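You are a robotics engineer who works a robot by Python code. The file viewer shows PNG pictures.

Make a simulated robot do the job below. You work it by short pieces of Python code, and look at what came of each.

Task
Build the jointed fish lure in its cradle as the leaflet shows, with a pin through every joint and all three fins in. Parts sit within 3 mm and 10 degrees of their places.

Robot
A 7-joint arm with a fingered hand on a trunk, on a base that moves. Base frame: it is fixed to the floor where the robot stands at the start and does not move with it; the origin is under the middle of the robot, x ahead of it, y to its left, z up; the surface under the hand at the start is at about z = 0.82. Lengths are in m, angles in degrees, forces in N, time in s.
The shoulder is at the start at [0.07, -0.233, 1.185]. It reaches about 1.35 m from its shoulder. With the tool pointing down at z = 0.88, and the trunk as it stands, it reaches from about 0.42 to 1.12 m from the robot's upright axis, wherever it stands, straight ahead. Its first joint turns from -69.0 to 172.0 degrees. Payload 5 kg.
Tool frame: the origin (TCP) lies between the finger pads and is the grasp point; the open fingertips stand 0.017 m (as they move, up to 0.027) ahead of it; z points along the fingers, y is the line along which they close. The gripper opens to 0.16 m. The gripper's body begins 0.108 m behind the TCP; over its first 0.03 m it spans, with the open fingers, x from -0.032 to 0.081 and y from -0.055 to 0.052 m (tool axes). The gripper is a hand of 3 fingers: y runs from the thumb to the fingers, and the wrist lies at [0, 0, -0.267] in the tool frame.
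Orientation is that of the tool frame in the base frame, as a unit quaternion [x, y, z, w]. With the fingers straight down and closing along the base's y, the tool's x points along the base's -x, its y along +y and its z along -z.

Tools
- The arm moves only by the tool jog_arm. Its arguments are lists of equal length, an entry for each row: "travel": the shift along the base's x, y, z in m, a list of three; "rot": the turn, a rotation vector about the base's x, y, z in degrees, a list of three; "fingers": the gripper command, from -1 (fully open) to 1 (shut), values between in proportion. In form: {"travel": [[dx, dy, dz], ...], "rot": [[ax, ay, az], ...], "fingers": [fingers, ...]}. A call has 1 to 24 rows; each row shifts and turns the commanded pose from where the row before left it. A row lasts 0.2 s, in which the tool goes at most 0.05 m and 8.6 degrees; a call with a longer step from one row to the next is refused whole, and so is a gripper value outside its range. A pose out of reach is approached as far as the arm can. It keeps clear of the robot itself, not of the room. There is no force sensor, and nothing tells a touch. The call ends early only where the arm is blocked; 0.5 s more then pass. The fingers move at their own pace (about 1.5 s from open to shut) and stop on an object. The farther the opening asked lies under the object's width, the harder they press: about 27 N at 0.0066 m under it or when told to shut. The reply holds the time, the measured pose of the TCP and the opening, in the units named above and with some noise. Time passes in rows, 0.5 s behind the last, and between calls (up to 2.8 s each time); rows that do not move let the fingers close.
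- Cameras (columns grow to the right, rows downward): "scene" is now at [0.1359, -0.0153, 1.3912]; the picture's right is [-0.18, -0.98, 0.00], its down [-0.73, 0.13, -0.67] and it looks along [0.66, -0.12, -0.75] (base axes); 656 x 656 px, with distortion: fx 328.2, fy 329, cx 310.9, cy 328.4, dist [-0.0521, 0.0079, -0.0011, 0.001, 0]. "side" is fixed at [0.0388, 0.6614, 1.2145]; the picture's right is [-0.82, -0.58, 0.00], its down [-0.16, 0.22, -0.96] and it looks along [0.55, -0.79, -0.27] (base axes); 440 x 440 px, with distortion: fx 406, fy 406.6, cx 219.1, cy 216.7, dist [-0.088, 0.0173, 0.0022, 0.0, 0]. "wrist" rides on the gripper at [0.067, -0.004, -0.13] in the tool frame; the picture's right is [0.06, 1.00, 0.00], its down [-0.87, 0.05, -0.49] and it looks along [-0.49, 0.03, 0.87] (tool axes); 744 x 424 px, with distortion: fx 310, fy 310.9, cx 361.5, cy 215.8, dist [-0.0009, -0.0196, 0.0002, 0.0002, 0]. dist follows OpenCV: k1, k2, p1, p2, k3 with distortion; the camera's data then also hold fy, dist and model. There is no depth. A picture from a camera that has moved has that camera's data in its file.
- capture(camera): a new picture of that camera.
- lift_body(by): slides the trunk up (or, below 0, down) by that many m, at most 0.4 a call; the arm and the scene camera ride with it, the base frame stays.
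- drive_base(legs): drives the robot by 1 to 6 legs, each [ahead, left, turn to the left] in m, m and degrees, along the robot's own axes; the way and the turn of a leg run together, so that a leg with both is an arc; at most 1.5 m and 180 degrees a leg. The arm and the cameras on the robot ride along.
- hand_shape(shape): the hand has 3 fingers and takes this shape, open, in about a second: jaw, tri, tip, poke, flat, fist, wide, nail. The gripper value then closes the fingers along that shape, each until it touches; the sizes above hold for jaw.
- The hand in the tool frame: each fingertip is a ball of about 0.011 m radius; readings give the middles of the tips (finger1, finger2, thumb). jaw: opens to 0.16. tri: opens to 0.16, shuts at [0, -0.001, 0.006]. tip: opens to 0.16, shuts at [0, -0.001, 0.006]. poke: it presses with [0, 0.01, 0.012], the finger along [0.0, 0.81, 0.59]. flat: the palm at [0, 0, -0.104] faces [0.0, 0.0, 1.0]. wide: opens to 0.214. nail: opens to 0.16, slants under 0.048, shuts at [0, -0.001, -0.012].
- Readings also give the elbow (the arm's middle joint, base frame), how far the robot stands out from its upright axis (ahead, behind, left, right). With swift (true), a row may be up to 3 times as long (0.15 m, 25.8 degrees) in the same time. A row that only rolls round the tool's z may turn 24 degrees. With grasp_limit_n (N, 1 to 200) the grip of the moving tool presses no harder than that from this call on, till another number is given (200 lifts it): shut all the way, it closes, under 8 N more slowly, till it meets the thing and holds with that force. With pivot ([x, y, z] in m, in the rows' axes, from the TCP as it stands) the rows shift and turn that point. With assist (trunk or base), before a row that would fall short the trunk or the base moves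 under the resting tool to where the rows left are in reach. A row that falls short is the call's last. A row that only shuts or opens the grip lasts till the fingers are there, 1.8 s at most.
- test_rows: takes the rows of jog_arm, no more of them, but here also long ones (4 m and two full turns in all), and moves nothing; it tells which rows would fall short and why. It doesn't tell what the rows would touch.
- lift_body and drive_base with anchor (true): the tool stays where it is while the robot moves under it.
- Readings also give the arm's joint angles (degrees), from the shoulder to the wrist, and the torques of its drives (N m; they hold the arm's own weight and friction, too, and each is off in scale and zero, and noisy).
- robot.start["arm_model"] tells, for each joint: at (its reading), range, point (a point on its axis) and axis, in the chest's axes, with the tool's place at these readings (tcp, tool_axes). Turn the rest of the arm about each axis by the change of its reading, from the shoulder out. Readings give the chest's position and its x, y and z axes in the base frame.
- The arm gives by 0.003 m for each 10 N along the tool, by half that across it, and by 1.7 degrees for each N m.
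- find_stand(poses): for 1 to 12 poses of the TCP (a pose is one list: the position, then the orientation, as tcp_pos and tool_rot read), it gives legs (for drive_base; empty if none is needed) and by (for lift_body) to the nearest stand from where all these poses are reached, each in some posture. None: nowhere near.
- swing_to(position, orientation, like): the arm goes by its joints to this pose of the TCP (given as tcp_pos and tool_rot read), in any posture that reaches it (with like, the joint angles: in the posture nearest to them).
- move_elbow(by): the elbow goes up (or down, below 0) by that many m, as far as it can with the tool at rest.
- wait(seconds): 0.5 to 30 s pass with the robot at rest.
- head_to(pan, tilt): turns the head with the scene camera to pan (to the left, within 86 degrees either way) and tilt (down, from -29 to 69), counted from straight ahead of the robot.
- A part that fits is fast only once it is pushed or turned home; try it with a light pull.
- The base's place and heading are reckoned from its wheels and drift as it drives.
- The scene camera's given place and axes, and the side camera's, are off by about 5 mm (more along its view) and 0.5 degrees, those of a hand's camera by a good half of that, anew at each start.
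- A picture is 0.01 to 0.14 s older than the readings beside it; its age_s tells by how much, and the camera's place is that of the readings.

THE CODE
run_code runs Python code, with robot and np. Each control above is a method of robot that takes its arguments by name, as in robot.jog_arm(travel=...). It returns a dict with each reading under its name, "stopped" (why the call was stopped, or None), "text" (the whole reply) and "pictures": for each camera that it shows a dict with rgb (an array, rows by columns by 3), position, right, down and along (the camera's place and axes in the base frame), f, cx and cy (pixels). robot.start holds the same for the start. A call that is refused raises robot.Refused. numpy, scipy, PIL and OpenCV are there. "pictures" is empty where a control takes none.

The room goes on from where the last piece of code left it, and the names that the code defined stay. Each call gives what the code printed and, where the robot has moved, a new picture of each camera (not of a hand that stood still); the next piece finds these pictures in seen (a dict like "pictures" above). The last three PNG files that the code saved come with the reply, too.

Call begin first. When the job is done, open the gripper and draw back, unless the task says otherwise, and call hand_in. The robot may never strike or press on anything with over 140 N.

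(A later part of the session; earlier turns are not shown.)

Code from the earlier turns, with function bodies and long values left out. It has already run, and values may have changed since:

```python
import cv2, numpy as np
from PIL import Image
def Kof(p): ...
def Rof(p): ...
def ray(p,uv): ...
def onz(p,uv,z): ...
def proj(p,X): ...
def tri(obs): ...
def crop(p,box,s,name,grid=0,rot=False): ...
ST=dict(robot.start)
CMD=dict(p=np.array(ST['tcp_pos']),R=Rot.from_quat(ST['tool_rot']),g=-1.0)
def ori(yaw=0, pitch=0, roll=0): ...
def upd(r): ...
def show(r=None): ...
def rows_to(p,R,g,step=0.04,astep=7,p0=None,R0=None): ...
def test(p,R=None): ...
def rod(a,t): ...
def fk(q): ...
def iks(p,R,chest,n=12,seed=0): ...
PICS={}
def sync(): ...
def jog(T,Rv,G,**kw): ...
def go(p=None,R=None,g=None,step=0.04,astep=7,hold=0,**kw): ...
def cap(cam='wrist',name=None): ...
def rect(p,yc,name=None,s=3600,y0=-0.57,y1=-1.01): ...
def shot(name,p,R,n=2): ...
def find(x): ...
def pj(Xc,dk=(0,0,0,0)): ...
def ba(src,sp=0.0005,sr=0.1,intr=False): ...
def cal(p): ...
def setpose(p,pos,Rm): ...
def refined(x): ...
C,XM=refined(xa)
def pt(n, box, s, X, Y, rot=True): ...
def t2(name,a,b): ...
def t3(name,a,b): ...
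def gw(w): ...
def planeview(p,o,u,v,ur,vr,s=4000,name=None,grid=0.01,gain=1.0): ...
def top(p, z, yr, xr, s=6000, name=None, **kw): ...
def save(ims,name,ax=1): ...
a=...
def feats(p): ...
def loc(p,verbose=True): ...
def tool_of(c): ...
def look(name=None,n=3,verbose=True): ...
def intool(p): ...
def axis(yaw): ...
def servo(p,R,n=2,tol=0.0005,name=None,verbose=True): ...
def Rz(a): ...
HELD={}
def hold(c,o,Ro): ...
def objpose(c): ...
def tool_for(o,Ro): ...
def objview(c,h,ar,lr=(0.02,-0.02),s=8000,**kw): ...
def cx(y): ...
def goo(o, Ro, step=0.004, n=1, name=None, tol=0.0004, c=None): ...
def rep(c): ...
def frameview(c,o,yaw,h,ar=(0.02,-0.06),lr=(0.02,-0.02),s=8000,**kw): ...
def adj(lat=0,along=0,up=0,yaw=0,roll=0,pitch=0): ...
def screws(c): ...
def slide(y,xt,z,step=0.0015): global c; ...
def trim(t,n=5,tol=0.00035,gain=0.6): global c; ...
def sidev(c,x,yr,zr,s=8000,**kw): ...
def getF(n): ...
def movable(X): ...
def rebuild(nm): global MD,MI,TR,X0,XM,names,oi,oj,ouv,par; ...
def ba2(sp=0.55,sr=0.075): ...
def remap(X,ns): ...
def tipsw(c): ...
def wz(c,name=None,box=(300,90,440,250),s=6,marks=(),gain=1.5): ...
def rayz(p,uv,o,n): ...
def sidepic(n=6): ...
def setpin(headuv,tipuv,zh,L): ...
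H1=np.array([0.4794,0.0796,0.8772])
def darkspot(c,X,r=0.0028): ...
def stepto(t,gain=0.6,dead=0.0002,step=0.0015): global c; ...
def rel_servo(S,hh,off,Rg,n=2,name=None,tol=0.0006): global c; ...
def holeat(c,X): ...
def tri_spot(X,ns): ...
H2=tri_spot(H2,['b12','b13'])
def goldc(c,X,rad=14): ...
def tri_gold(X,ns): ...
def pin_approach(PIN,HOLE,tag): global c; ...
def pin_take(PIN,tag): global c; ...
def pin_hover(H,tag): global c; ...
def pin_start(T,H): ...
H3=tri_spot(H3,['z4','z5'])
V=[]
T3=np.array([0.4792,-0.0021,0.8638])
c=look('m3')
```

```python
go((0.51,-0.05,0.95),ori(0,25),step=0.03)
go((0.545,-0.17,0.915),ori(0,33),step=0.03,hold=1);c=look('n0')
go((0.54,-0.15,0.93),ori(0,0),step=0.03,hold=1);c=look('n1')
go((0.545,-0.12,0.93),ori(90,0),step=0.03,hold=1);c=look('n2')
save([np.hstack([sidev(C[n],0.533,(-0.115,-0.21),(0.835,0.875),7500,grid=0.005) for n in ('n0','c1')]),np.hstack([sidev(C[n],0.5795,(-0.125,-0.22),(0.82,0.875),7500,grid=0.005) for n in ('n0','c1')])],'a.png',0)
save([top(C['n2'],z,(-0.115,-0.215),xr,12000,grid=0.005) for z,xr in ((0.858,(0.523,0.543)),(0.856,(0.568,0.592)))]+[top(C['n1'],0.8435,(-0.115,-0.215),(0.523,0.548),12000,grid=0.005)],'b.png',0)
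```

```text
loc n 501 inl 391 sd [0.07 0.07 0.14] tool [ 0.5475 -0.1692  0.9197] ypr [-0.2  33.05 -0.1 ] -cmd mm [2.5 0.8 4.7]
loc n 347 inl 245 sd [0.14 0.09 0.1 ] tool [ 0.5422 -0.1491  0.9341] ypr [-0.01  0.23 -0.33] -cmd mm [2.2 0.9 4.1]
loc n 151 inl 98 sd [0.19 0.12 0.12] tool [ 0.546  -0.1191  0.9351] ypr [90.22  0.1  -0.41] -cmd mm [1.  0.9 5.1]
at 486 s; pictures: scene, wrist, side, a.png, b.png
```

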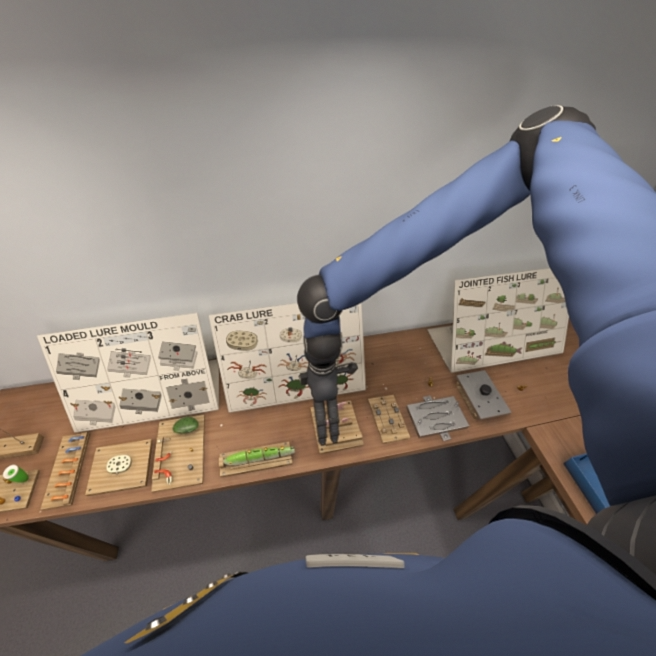

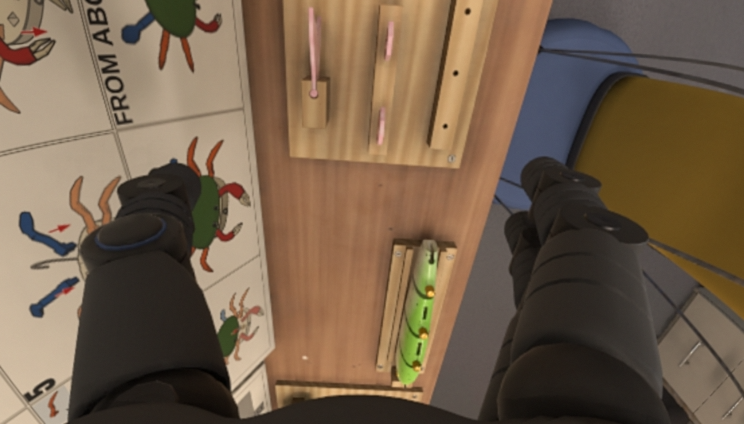

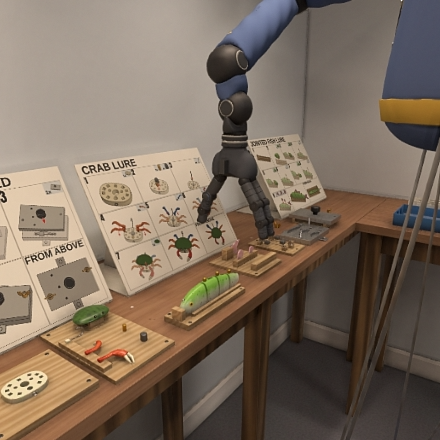

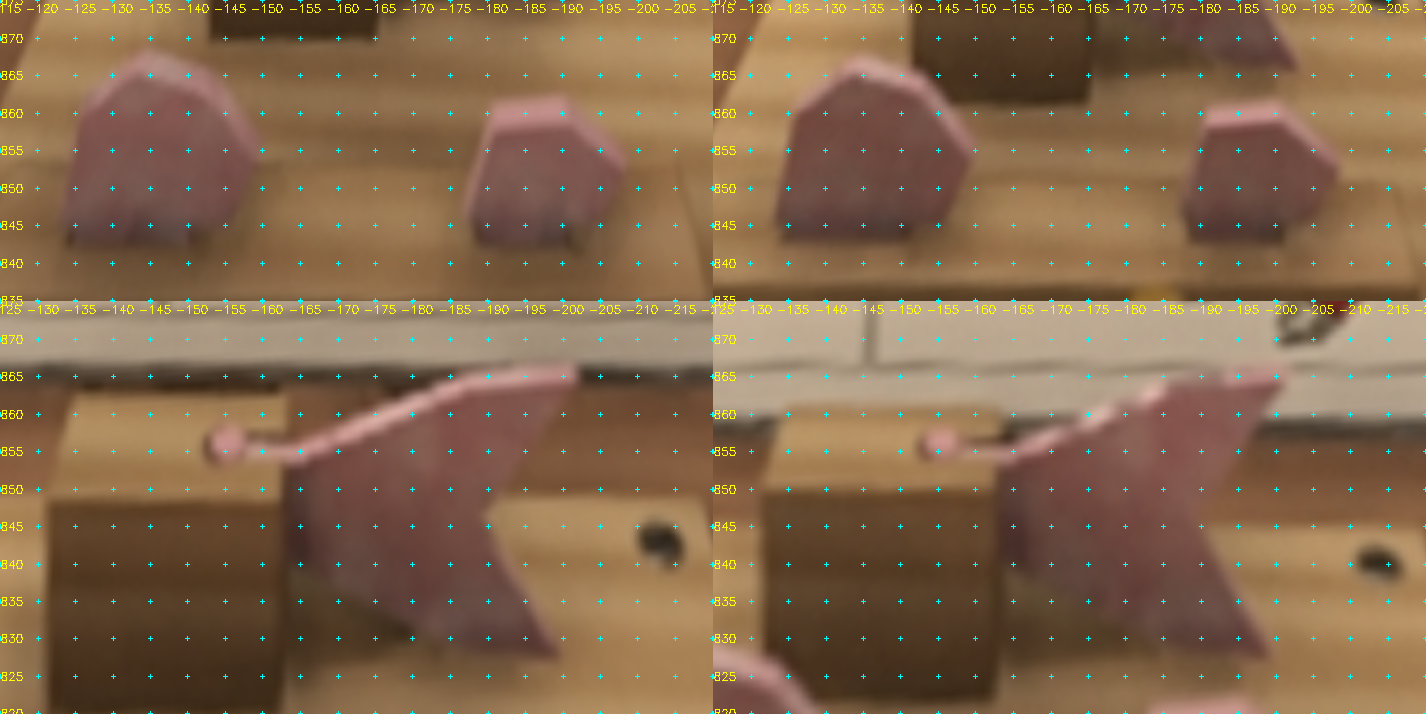

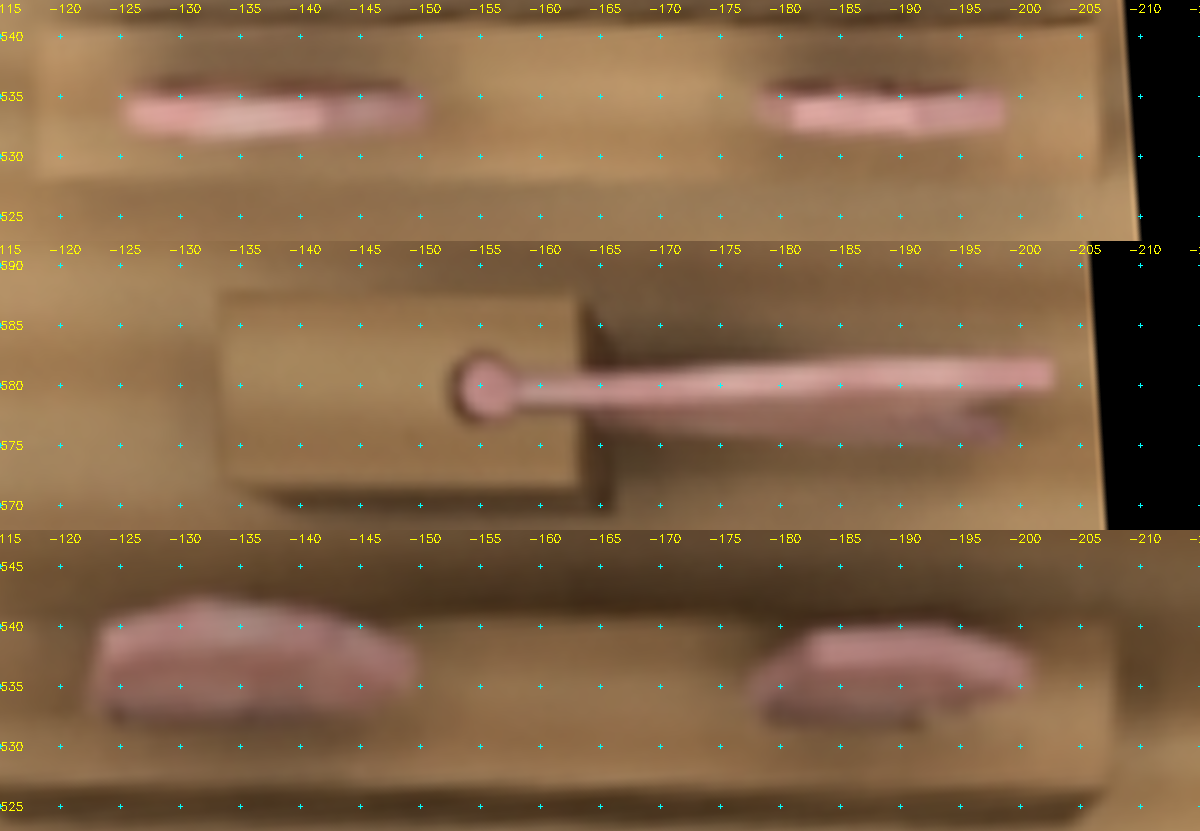

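```python
RT=ori(90,-20,4)
pg=np.array([0.5797,-0.1881,0.8586])-RT.apply([0,-0.0003,0.005]);print(pg)
print(test(pg+[0,0,0.06],RT)[:200]);print(test(pg,RT)[:200])
p2=np.array([0.4793,-0.058,0.858])
print(robot.test_rows(travel=[(pg-CMD['p']).tolist(),[0,0,0.06],(p2-pg).tolist(),[0,0,-0.06]],rot=[(RT*CMD['R'].inv()).as_rotvec(degrees=True).tolist()]+[[0,0,0]]*3,fingers=[0]*4)['text'][:300])
go(pg+[0,0,0.07],RT,g=gw(0.04),step=0.02);go(g=gw(0.014),hold=2,grasp_limit_n=6);show();print(ST['fingertips'])
go(pg+[0,0,0.035],step=0.01,hold=1);c=servo(pg+[0,0,0.035],RT,2,name='t0');show()
print((tipsw(c)*1000).round(1))
save([top(c,0.856,(-0.13,-0.225),(0.555,0.605),12000,grid=0.005)],'a.png')
```

```text
[ 0.5797 -0.1864  0.8633]
every row is in reach
fingertips at the last pose, as now bent (base frame): [[0.492, -0.2, 0.932], [0.491, -0.172, 0.922], [0.673, -0.189, 0.918]]
every row is in reach
fingertips at the last pose, as now bent (base frame): [[0.492, -0.2, 0.872], [0.491, -0.172, 0.862], [0.673, -0.189, 0.858]]
every row is in reach
fingertips at the last pose, as now bent (base frame): [[0.391, -0.071, 0.867], [0.39, -0.043, 0.857], [0.573, -0.061, 0.853]]
t 489.9 tcp [0.5812, -0.1852, 0.9396] ypr [ 89.9 -19.6   3.9] w 0.0143 stop None q [94.9, 19.8, -130.1, 113.4, -72.5, -6.4, 2.0]
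[[0.0145, 0.0162, 0.006], [-0.015, 0.0174, 0.006], [-0.0004, -0.0186, 0.0057]]
Traceback (most recent call last):
  File "code25", line 5, in servo
    c=look(name,n=2,verbose=False);e=np.array(p)-c['T'];er=R*c['TR'].inv()
  File "code21", line 54, in look
    c=loc(q,verbose)
  File "code21", line 32, in loc
    pu=pj(Xc[ok]);Sm=MD[ok]@d.T;Sm[np.linalg.norm(pu[:,None]-uv[None],axis=2)>5]=0
  File "code16", line 9, in pj
    xd=x*f+2*p1*x*y+p2*(r2+2*x*x);yd=y*f+p1*(r2+2*y*y)+2*p2*x*y
                    ~~^^~~~~~~~~~
ValueError: operands could not be broadcast together with shapes (3,) (6126,)
at 491 s; pictures: scene, wrist, side
```

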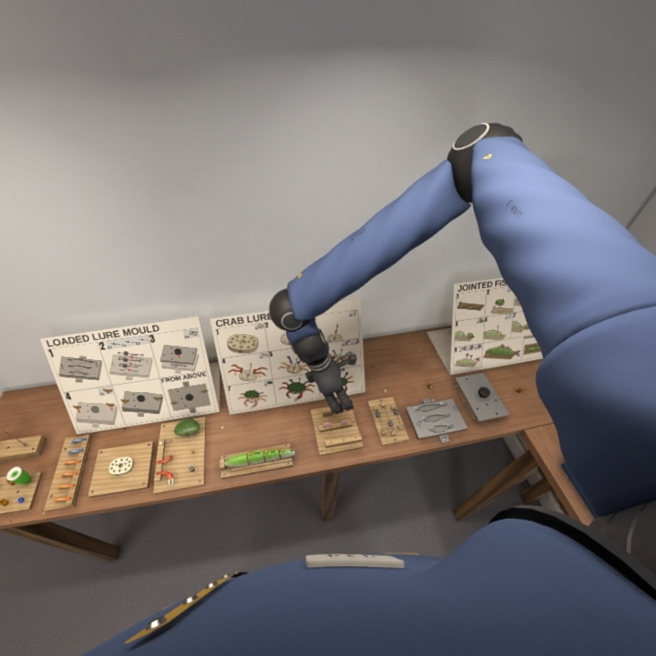

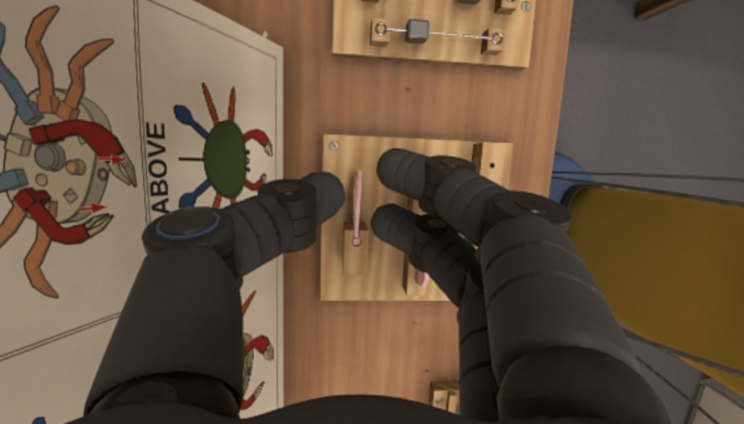

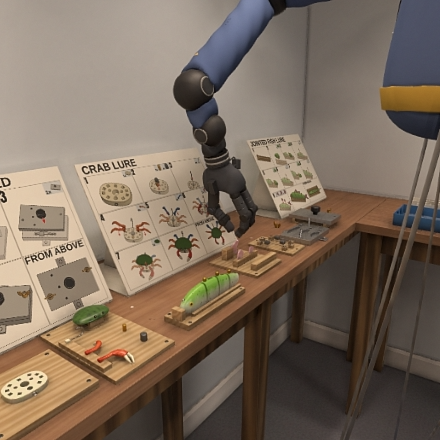

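```python
def pj(Xc,dk=None,_d=tuple(PICS['d3']['dist']),_W=PICS['d3']):
    a1,a2,b1,b2,_=_d
    x=Xc[:,0]/Xc[:,2];y=Xc[:,1]/Xc[:,2];r2=x*x+y*y;f=1+a1*r2+a2*r2*r2
    return np.c_[_W['f']*(x*f+2*b1*x*y+b2*(r2+2*x*x))+_W['cx'],_W['fy']*(y*f+b1*(r2+2*y*y)+2*b2*x*y)+_W['cy']]
c=servo(pg+[0,0,0.03],RT,2,name='t0');show()
def settle(p,n=6,tol=0.0004,name=None):
    global c
    c=look(name,n=2,verbose=False)
    for i in range(n):
        e=p-c['T'];print(' err',(e*1000).round(2),ST['joint torques'][0])
        if np.abs(e[:2]).max()<tol and abs(e[2])<0.0007: break
        go(CMD['p']+0.6*e,hold=1);c=look(name,n=2,verbose=False)
go(CMD['p']+[0,0,-0.018],step=0.005,hold=1);settle(pg+[0,0,0.012],2,0.0007)
go(CMD['p']+[0,0,-0.011],step=0.004,hold=1);settle(pg,name='t1')
print((tipsw(c)*1000).round(1))
save([top(C[n],0.856,(-0.13,-0.225),(0.56,0.60),12000,grid=0.005) for n in ('t0','t1')],'a.png',0)
```

```text
servo err mm [-2.1   1.08 -8.69] deg [-0.28  0.2  -0.02]
 servo err mm [-0.12  0.52 -1.91] deg [ 0.17  0.   -0.07]
 servo err mm [ 0.23 -0.63 -0.29] deg [ 0.12  0.01 -0.08]
t 492.3 tcp [0.5806, -0.1848, 0.8942] ypr [ 90.2 -20.    4. ] w 0.0144 stop None q [91.1, 18.7, -131.2, 109.9, -71.3, -8.6, 0.9]
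 err [-0.34 -2.74 -1.56] 50.35
 err [ 0.25 -0.81 -0.1 ] 51.01
 err [-0.36  0.17 -2.73] 51.09
 err [ 0.77  0.57 -0.48] 50.0
 err [ 0.47 -0.89  0.32] 50.75
 err [ 0.19  0.44 -0.  ] 50.06
 err [-0.24  0.01  0.61] 49.58
[[ 561.8 -202.2  863.4]
 [ 562.2 -174.   853. ]
 [ 598.2 -188.4  856. ]]
at 498 s; pictures: scene, wrist, side, a.png
```

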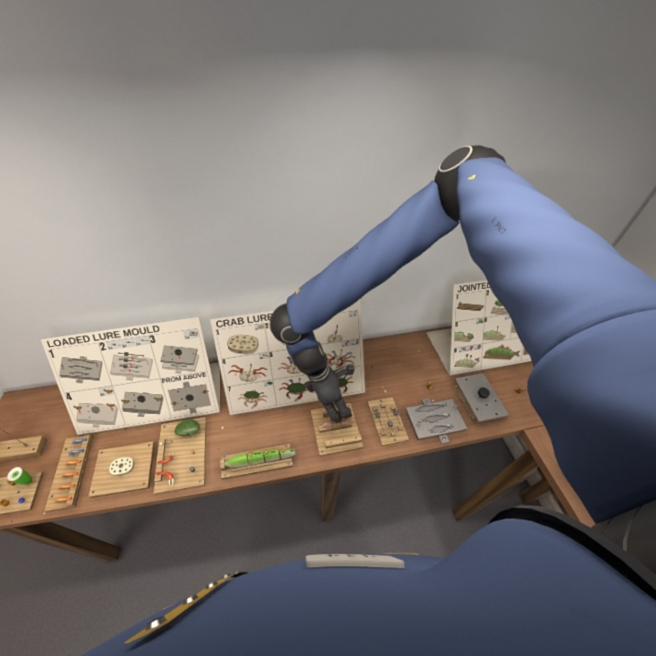

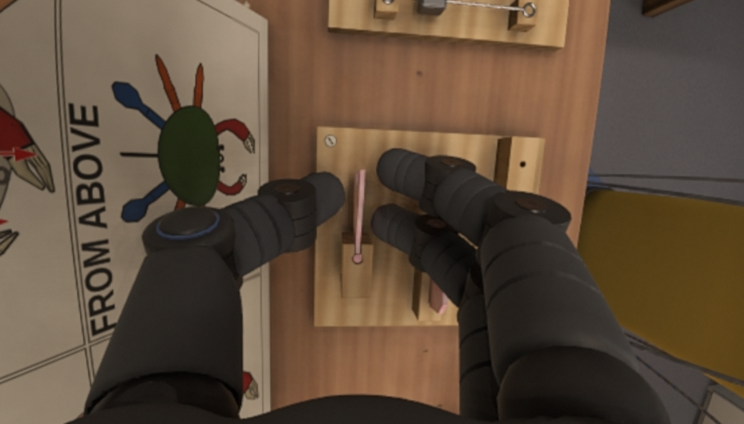

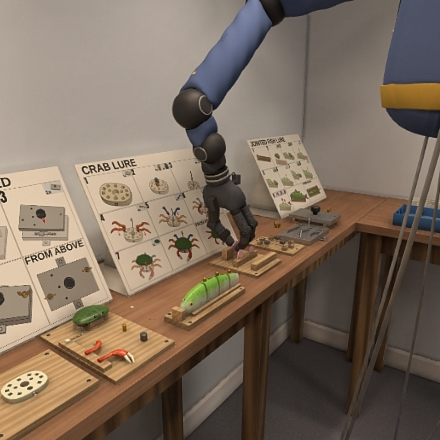

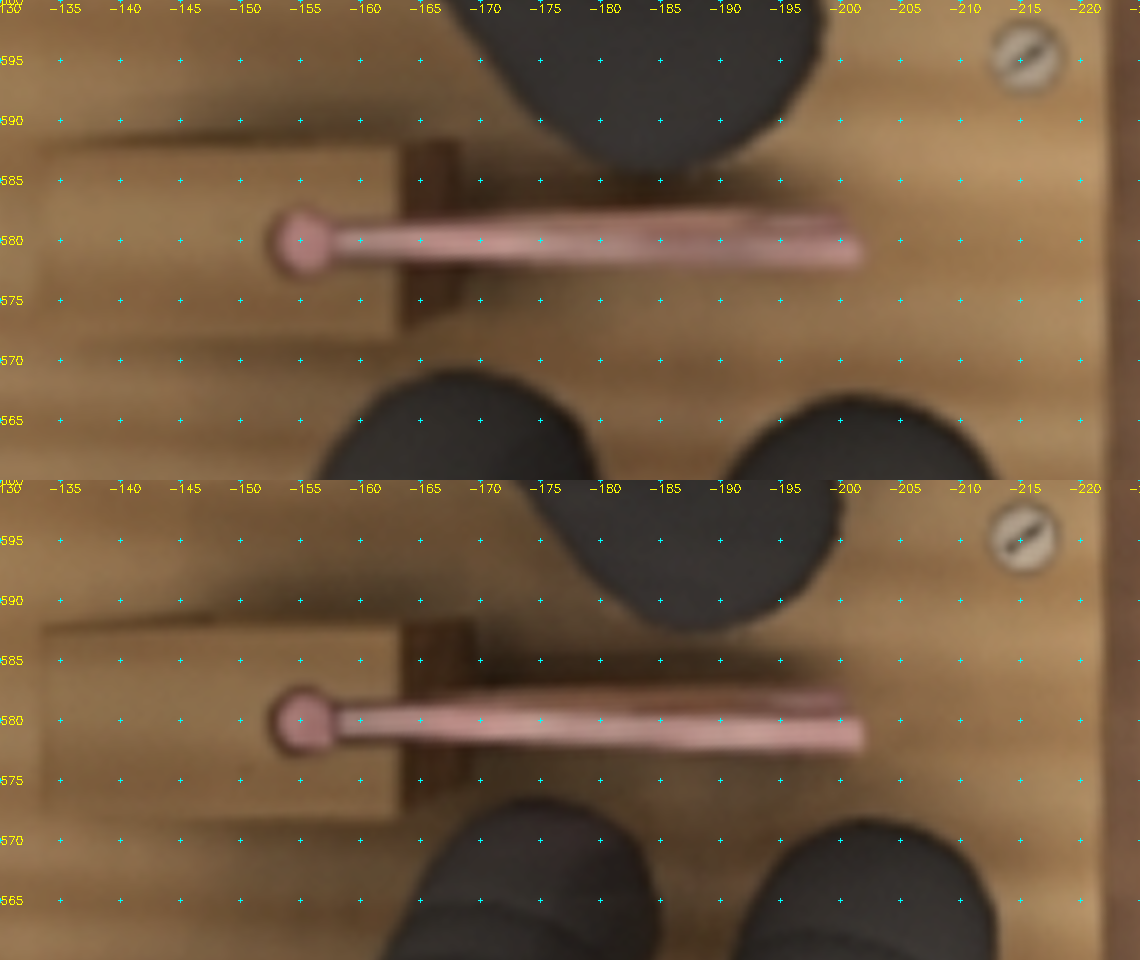

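```python
go(CMD['p']+[-0.0007,0,0.0005],hold=1)
go(g=gw(0.007),hold=2,grasp_limit_n=6);c=look('t2');print(ST['grip_width'],(tipsw(c)*1000).round(1))
save([top(c,0.858,(-0.13,-0.225),(0.565,0.595),14000,grid=0.005)],'a.png',0)
```

```text
loc n 101 inl 46 sd [0.15 0.14 0.07] tool [ 0.5792 -0.1859  0.8633] ypr [ 90.05 -20.14   3.93] -cmd mm [1.4 1.1 4.7]
0.0077 [[ 563.6 -201.9  863.4]
 [ 564.4 -174.   852.3]
 [ 594.9 -187.7  857.3]]
at 500 s; pictures: scene, wrist, side, a.png
```

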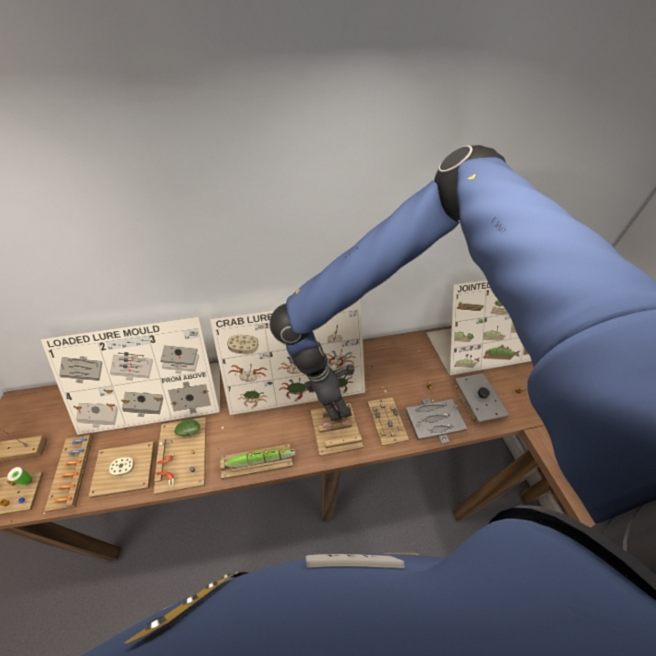

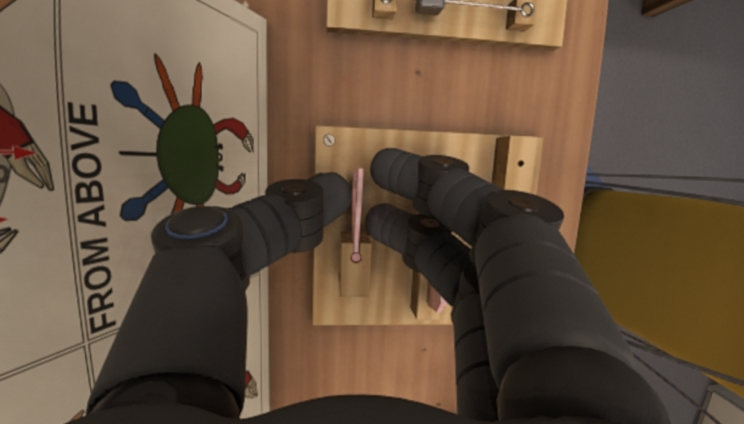

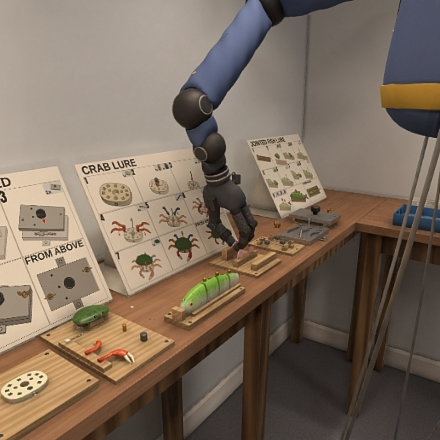

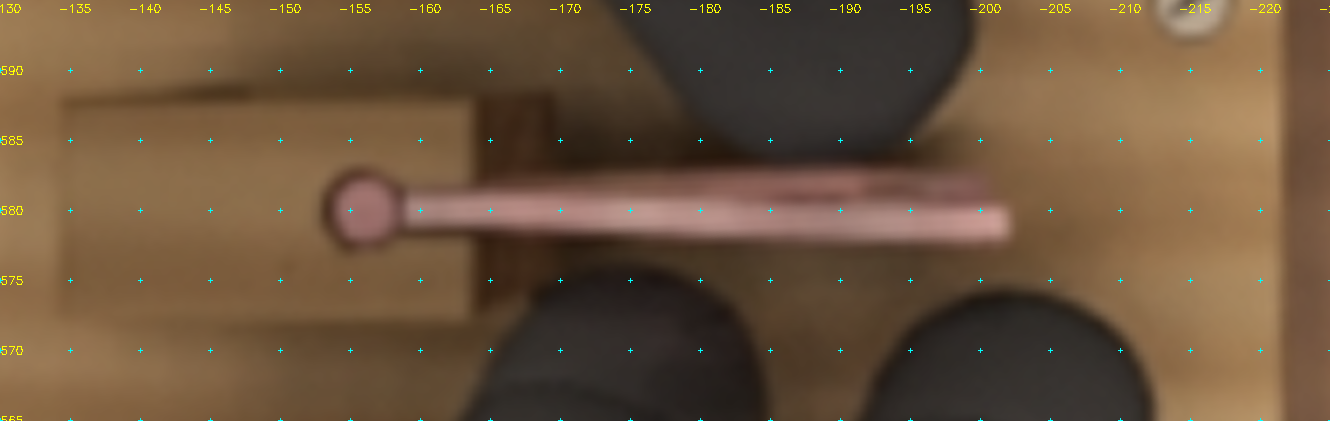

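```python
TF=np.array([0.5798,-0.1554,0.8555])
hold(C['t2'],TF,Rz(0))
go(g=gw(0.0012),hold=4,grasp_limit_n=6);c=look('t3');print(ST['grip_width'],(tipsw(c)*1000).round(1))
V=[objview(C[n],0.0,(0.01,-0.055),(0.01,-0.01),s=12000,grid=0.005) for n in ('t2','t3')]
for i,dz in enumerate((0.004,0.007,0.008,0.015)):
    go(CMD['p']+[0,0,dz],step=0.002,hold=1);c=look('t4%d'%i);V.append(objview(c,0.0,(0.01,-0.055),(0.01,-0.01),s=12000,grid=0.005));print(ST['joint torques'][0])
save([np.hstack(V[i:i+2]) for i in (0,2,4)],'a.png',0);print(ST['fingertips'])
```

```text
loc n 99 inl 46 sd [0.16 0.15 0.08] tool [ 0.5792 -0.186   0.8632] ypr [ 90.05 -20.17   3.89] -cmd mm [1.3 1.1 4.6]
0.0001 [[ 568.4 -202.   863.1]
 [ 569.9 -172.8  853.2]
 [ 589.5 -187.5  857.6]]
loc n 100 inl 38 sd [0.16 0.15 0.07] tool [ 0.5791 -0.1862  0.8674] ypr [ 90.09 -20.09   3.91] -cmd mm [1.2 0.8 4.8]
52.14
loc n 106 inl 49 sd [0.19 0.16 0.1 ] tool [ 0.5799 -0.1861  0.8737] ypr [ 90.07 -20.06   3.93] -cmd mm [2.  0.9 4.1]
52.14
loc n 100 inl 48 sd [0.19 0.14 0.09] tool [ 0.5798 -0.1858  0.8823] ypr [ 90.03 -20.11   3.86] -cmd mm [1.9 1.3 4.7]
50.96
loc n 124 inl 69 sd [0.2  0.15 0.09] tool [ 0.5789 -0.1863  0.8969] ypr [ 90.02 -20.16   3.89] -cmd mm [1.1 0.7 4.3]
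51.26
[[0.015, 0.0104, 0.0064], [-0.015, 0.009, 0.006], [-0.0005, -0.0107, 0.0051]]
at 507 s; pictures: scene, wrist, side, a.png
```

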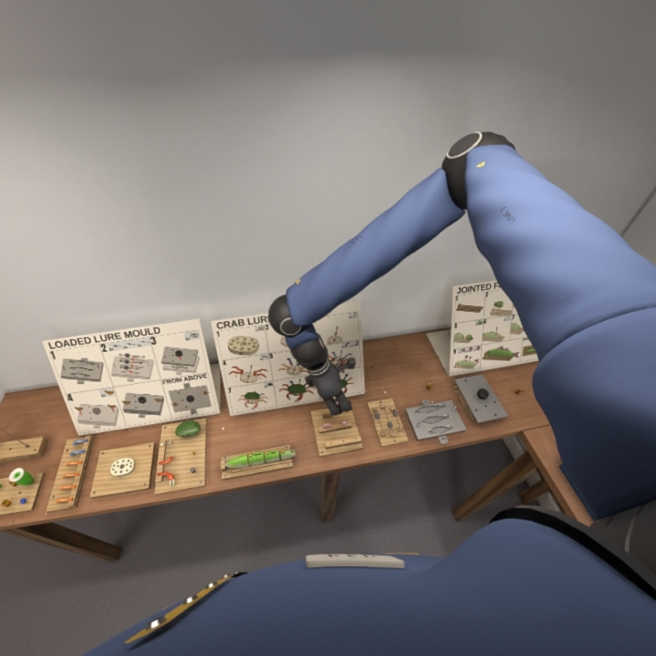

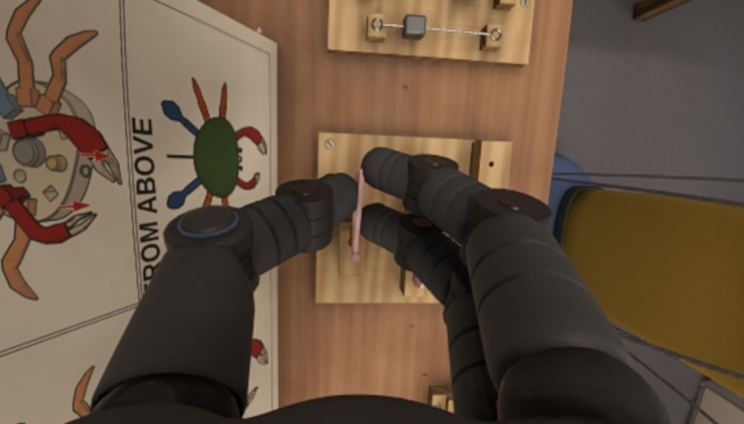

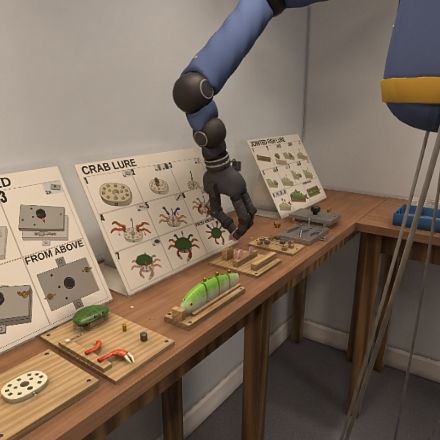

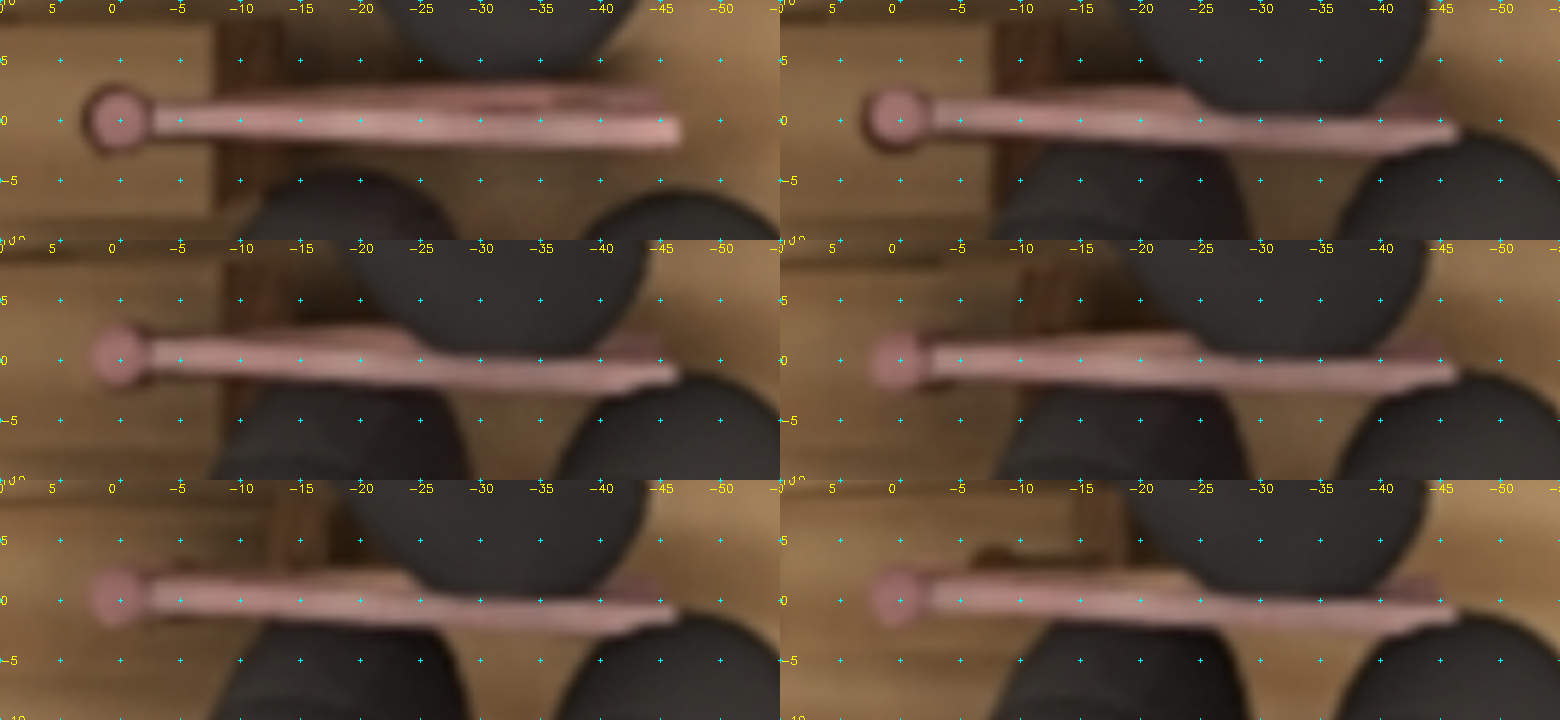

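```python
adj(lat=0.1,along=0.3,yaw=-0.5)
go(CMD['p']+[0,0,0.03],step=0.012)
KH=np.array([0.4793,-0.0262,0.857])
p,R=tool_for(KH+[0.0,-0.03,0.06],Rz(0));go(p,R,step=0.02)
p,R=tool_for(KH+[0.0,-0.022,0.03],Rz(0));go(p,R,step=0.01,hold=1);c=servo(p,R,1,name='t5');rep(c);show()
k=darkspot(c,KH,r=0.0036);print(k)
save([top(C[n],0.857,(0.02,-0.07),(0.465,0.495),13000,grid=0.005) for n in ('m2','t5')]+[objview(c,0.0,(0.025,-0.065),(0.01,-0.01),s=13000,grid=0.005)[:,:1170]],'a.png',0)
s=sidepic();crop(s,(200,235,270,305),10,'b.png');
```

```text
servo err mm [-1.19 -1.84 -5.86] deg [ 0.09  0.1  -0.06]
 servo err mm [-1.11  1.5  -0.87] deg [-0.01  0.11 -0.1 ]
part at [480.4 -49.7 887.9] [ 0.1  -0.11  0.01] tool-cmd [ 2.1 -0.   5.6] tq [48.7, -3.32, 2.32, 9.61, -0.23, 0.7, -0.11]
t 511.5 tcp [0.4803, -0.0793, 0.8959] ypr [ 90.7 -20.2   3.9] w 0.0001 stop None q [87.7, 6.6, -130.4, 114.7, -71.9, -9.2, 17.6]
[ 0.4795 -0.0269  0.857 ]
at 512 s; pictures: scene, wrist, side, a.png, b.png
```

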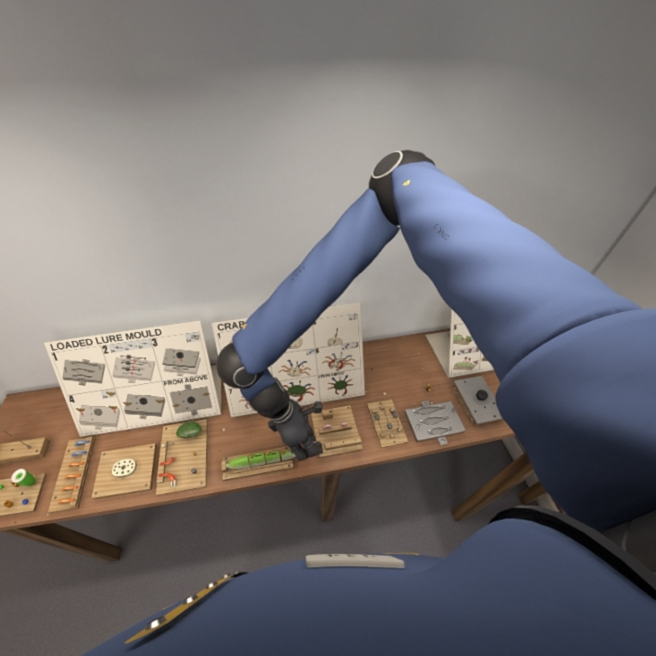

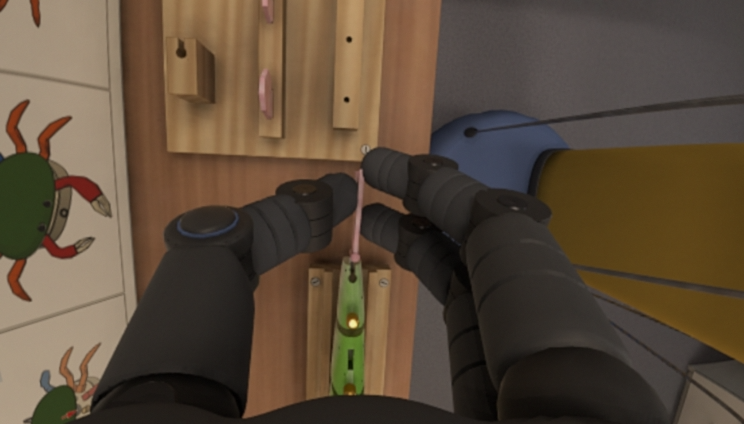

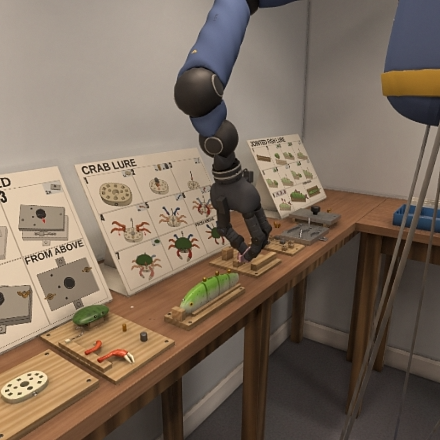

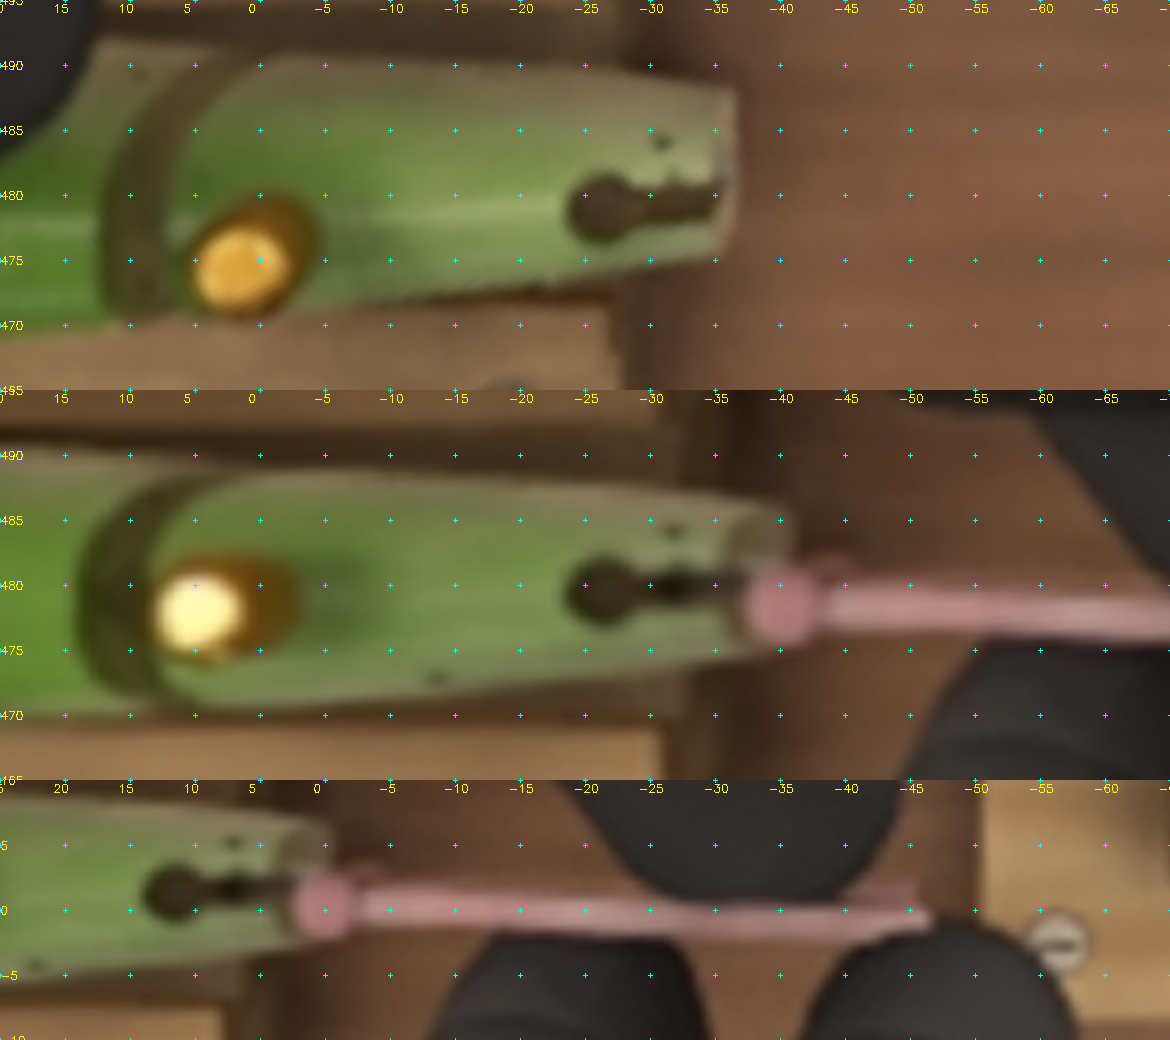

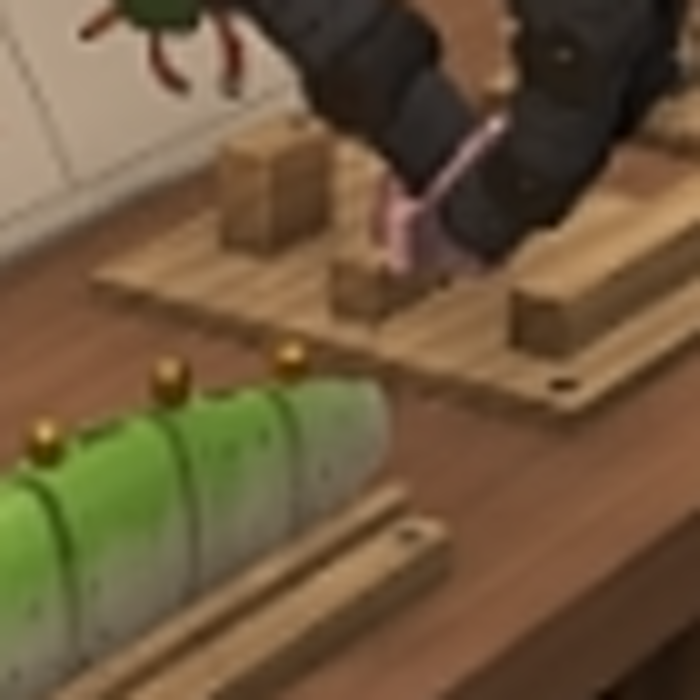

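```python
import inspect
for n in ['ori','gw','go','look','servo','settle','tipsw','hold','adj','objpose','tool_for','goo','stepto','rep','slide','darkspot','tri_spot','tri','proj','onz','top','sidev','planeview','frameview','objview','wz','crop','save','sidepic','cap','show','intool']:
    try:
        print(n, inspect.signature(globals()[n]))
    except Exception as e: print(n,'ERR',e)
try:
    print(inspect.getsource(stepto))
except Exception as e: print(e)
print(CMD, HELD, KH)
c=look('tf_a')
rep(c)
a=objview(c)
save([a],'a.png')
```

```text
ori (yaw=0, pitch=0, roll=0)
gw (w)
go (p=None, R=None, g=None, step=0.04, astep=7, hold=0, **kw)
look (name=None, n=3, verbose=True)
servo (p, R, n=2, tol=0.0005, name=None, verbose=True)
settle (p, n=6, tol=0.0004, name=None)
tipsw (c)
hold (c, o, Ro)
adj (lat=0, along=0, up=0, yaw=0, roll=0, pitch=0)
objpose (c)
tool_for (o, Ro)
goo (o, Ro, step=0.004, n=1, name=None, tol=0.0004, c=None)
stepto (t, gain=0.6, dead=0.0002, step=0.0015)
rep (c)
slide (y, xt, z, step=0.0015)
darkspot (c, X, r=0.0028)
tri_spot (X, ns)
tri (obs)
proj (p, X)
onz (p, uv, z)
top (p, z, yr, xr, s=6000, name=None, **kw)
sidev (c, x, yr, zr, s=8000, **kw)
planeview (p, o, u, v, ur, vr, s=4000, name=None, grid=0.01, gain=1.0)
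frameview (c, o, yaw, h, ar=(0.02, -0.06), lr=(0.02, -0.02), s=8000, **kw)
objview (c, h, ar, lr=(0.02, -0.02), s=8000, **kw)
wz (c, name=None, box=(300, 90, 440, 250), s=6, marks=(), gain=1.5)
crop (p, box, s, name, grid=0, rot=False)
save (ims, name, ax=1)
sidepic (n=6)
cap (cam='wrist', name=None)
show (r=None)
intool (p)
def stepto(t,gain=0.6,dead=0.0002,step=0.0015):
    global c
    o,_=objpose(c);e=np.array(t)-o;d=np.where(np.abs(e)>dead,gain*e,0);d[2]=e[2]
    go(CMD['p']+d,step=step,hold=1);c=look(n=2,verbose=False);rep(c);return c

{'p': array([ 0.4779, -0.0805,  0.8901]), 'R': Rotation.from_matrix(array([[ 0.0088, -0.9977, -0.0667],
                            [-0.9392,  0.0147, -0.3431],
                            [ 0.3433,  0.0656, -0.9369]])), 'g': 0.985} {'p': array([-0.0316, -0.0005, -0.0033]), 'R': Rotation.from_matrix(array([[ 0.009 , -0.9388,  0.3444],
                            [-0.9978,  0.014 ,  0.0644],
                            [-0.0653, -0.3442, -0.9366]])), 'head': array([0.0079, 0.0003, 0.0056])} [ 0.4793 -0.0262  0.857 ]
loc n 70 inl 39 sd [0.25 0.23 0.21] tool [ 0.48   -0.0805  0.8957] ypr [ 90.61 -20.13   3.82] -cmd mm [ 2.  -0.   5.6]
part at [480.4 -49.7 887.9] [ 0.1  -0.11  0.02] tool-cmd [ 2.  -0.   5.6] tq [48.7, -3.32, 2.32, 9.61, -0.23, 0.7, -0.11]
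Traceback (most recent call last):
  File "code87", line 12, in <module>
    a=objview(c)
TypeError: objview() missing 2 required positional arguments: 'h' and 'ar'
at 512 s; pictures: none, as the robot has not moved
```

```python
c=look('tf_a');rep(c)
Image.fromarray(c['rgb']).save('w.png')
a=objview(c,0,(0.035,-0.05),(0.02,-0.02),s=9000,gain=1.4)
b=top(c,0.857,(0.01,-0.075),(0.4594,0.4994),s=9000,gain=1.4)
h=min(a.shape[1],b.shape[1])
save([a[:,:h],b[:,:h]],'a.png',0)
wz(c,'z.png',box=(280,60,450,250),s=5)
```

```text
loc n 67 inl 38 sd [0.26 0.23 0.21] tool [ 0.48   -0.0805  0.8957] ypr [ 90.6  -20.12   3.82] -cmd mm [ 2.  -0.   5.6]
part at [480.4 -49.7 887.9] [ 0.09 -0.1   0.03] tool-cmd [ 2.  -0.   5.6] tq [48.7, -3.32, 2.32, 9.61, -0.23, 0.7, -0.11]
at 512 s; pictures: w.png, a.png, z.png
```

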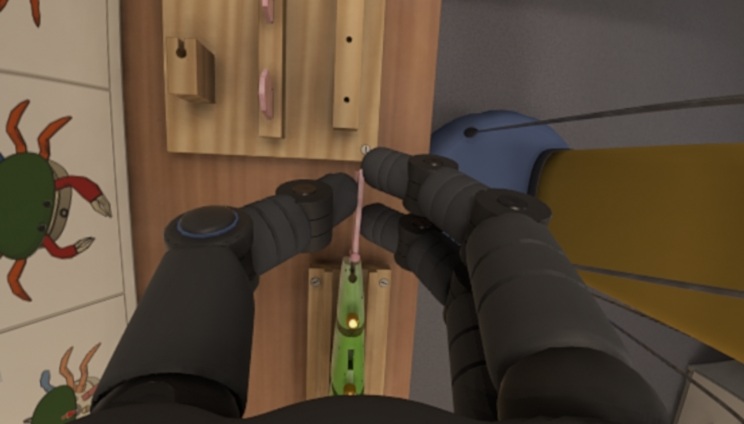

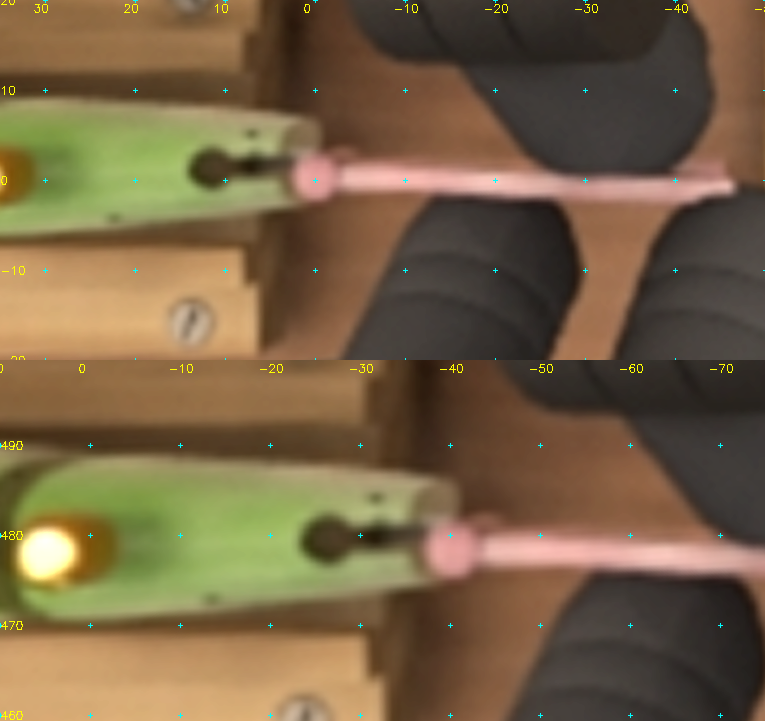

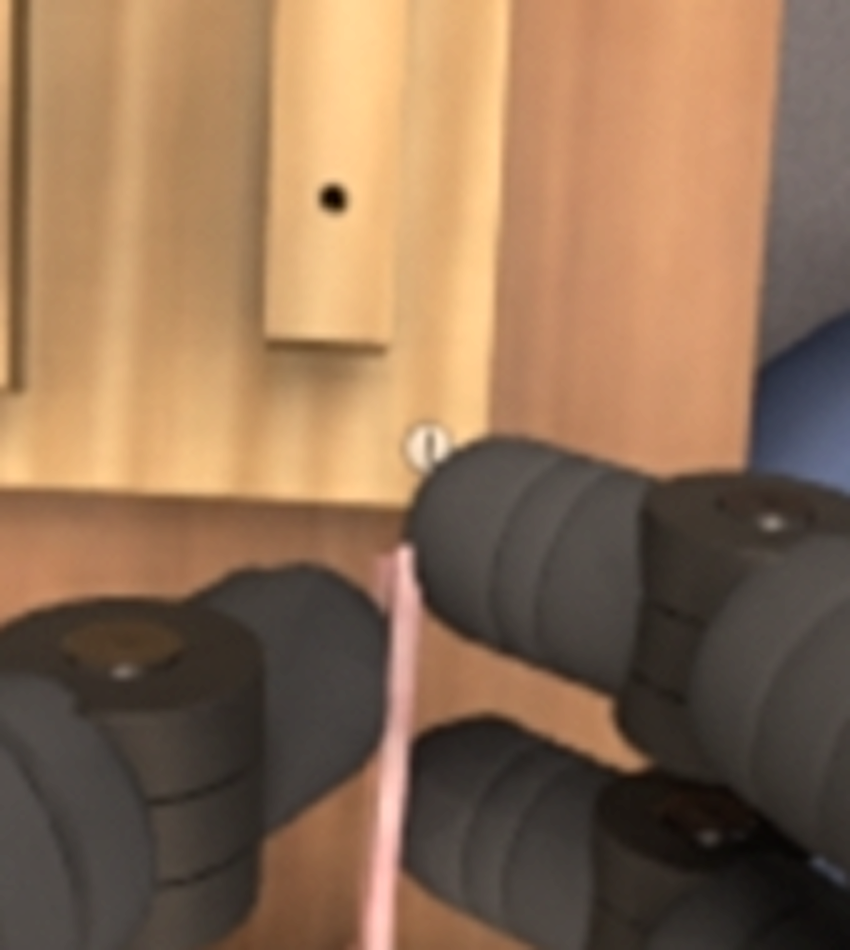

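```python
adj(lat=0.3,along=-0.15,yaw=-0.3)
KH2=np.array([0.4794,-0.0266,0.857])
c=goo([KH2[0],KH2[1]-0.003,0.884],Rz(1.2),step=0.004,n=1,name='tf_b',c=c)
rep(c)
a=objview(c,0,(0.035,-0.05),(0.02,-0.02),s=9000,gain=1.4)
b=top(c,0.857,(0.01,-0.075),(0.4594,0.4994),s=9000,gain=1.4)
h=min(a.shape[1],b.shape[1])
save([a[:,:h],b[:,:h]],'a.png',0)
print(c['position'])
q=sidepic();
u=proj(q,[0.4794,-0.03,0.87]);print(u)
Image.fromarray(crop(q,(int(u[0])-40,int(u[1])-35,int(u[0])+40,int(u[1])+35),9,None)).save('s.png')
```

```text
servo err mm [ 0.17 -1.31  0.21] deg [-0.07 -0.18  0.4 ]
 servo err mm [-0.22 -0.15 -0.04] deg [-0.12  0.37  0.44]
part at [479.9 -29.4 884.1] [ 0.76 -0.38  0.12]
part at [479.9 -29.4 884.1] [ 0.76 -0.38  0.12] tool-cmd [2.1 1.2 5.5] tq [47.07, -3.57, 3.37, 9.53, -0.41, 0.57, -0.04]
[ 0.4921 -0.0779  1.0427]
[236.2245 266.1938]
at 514 s; pictures: scene, wrist, side, a.png, s.png
```

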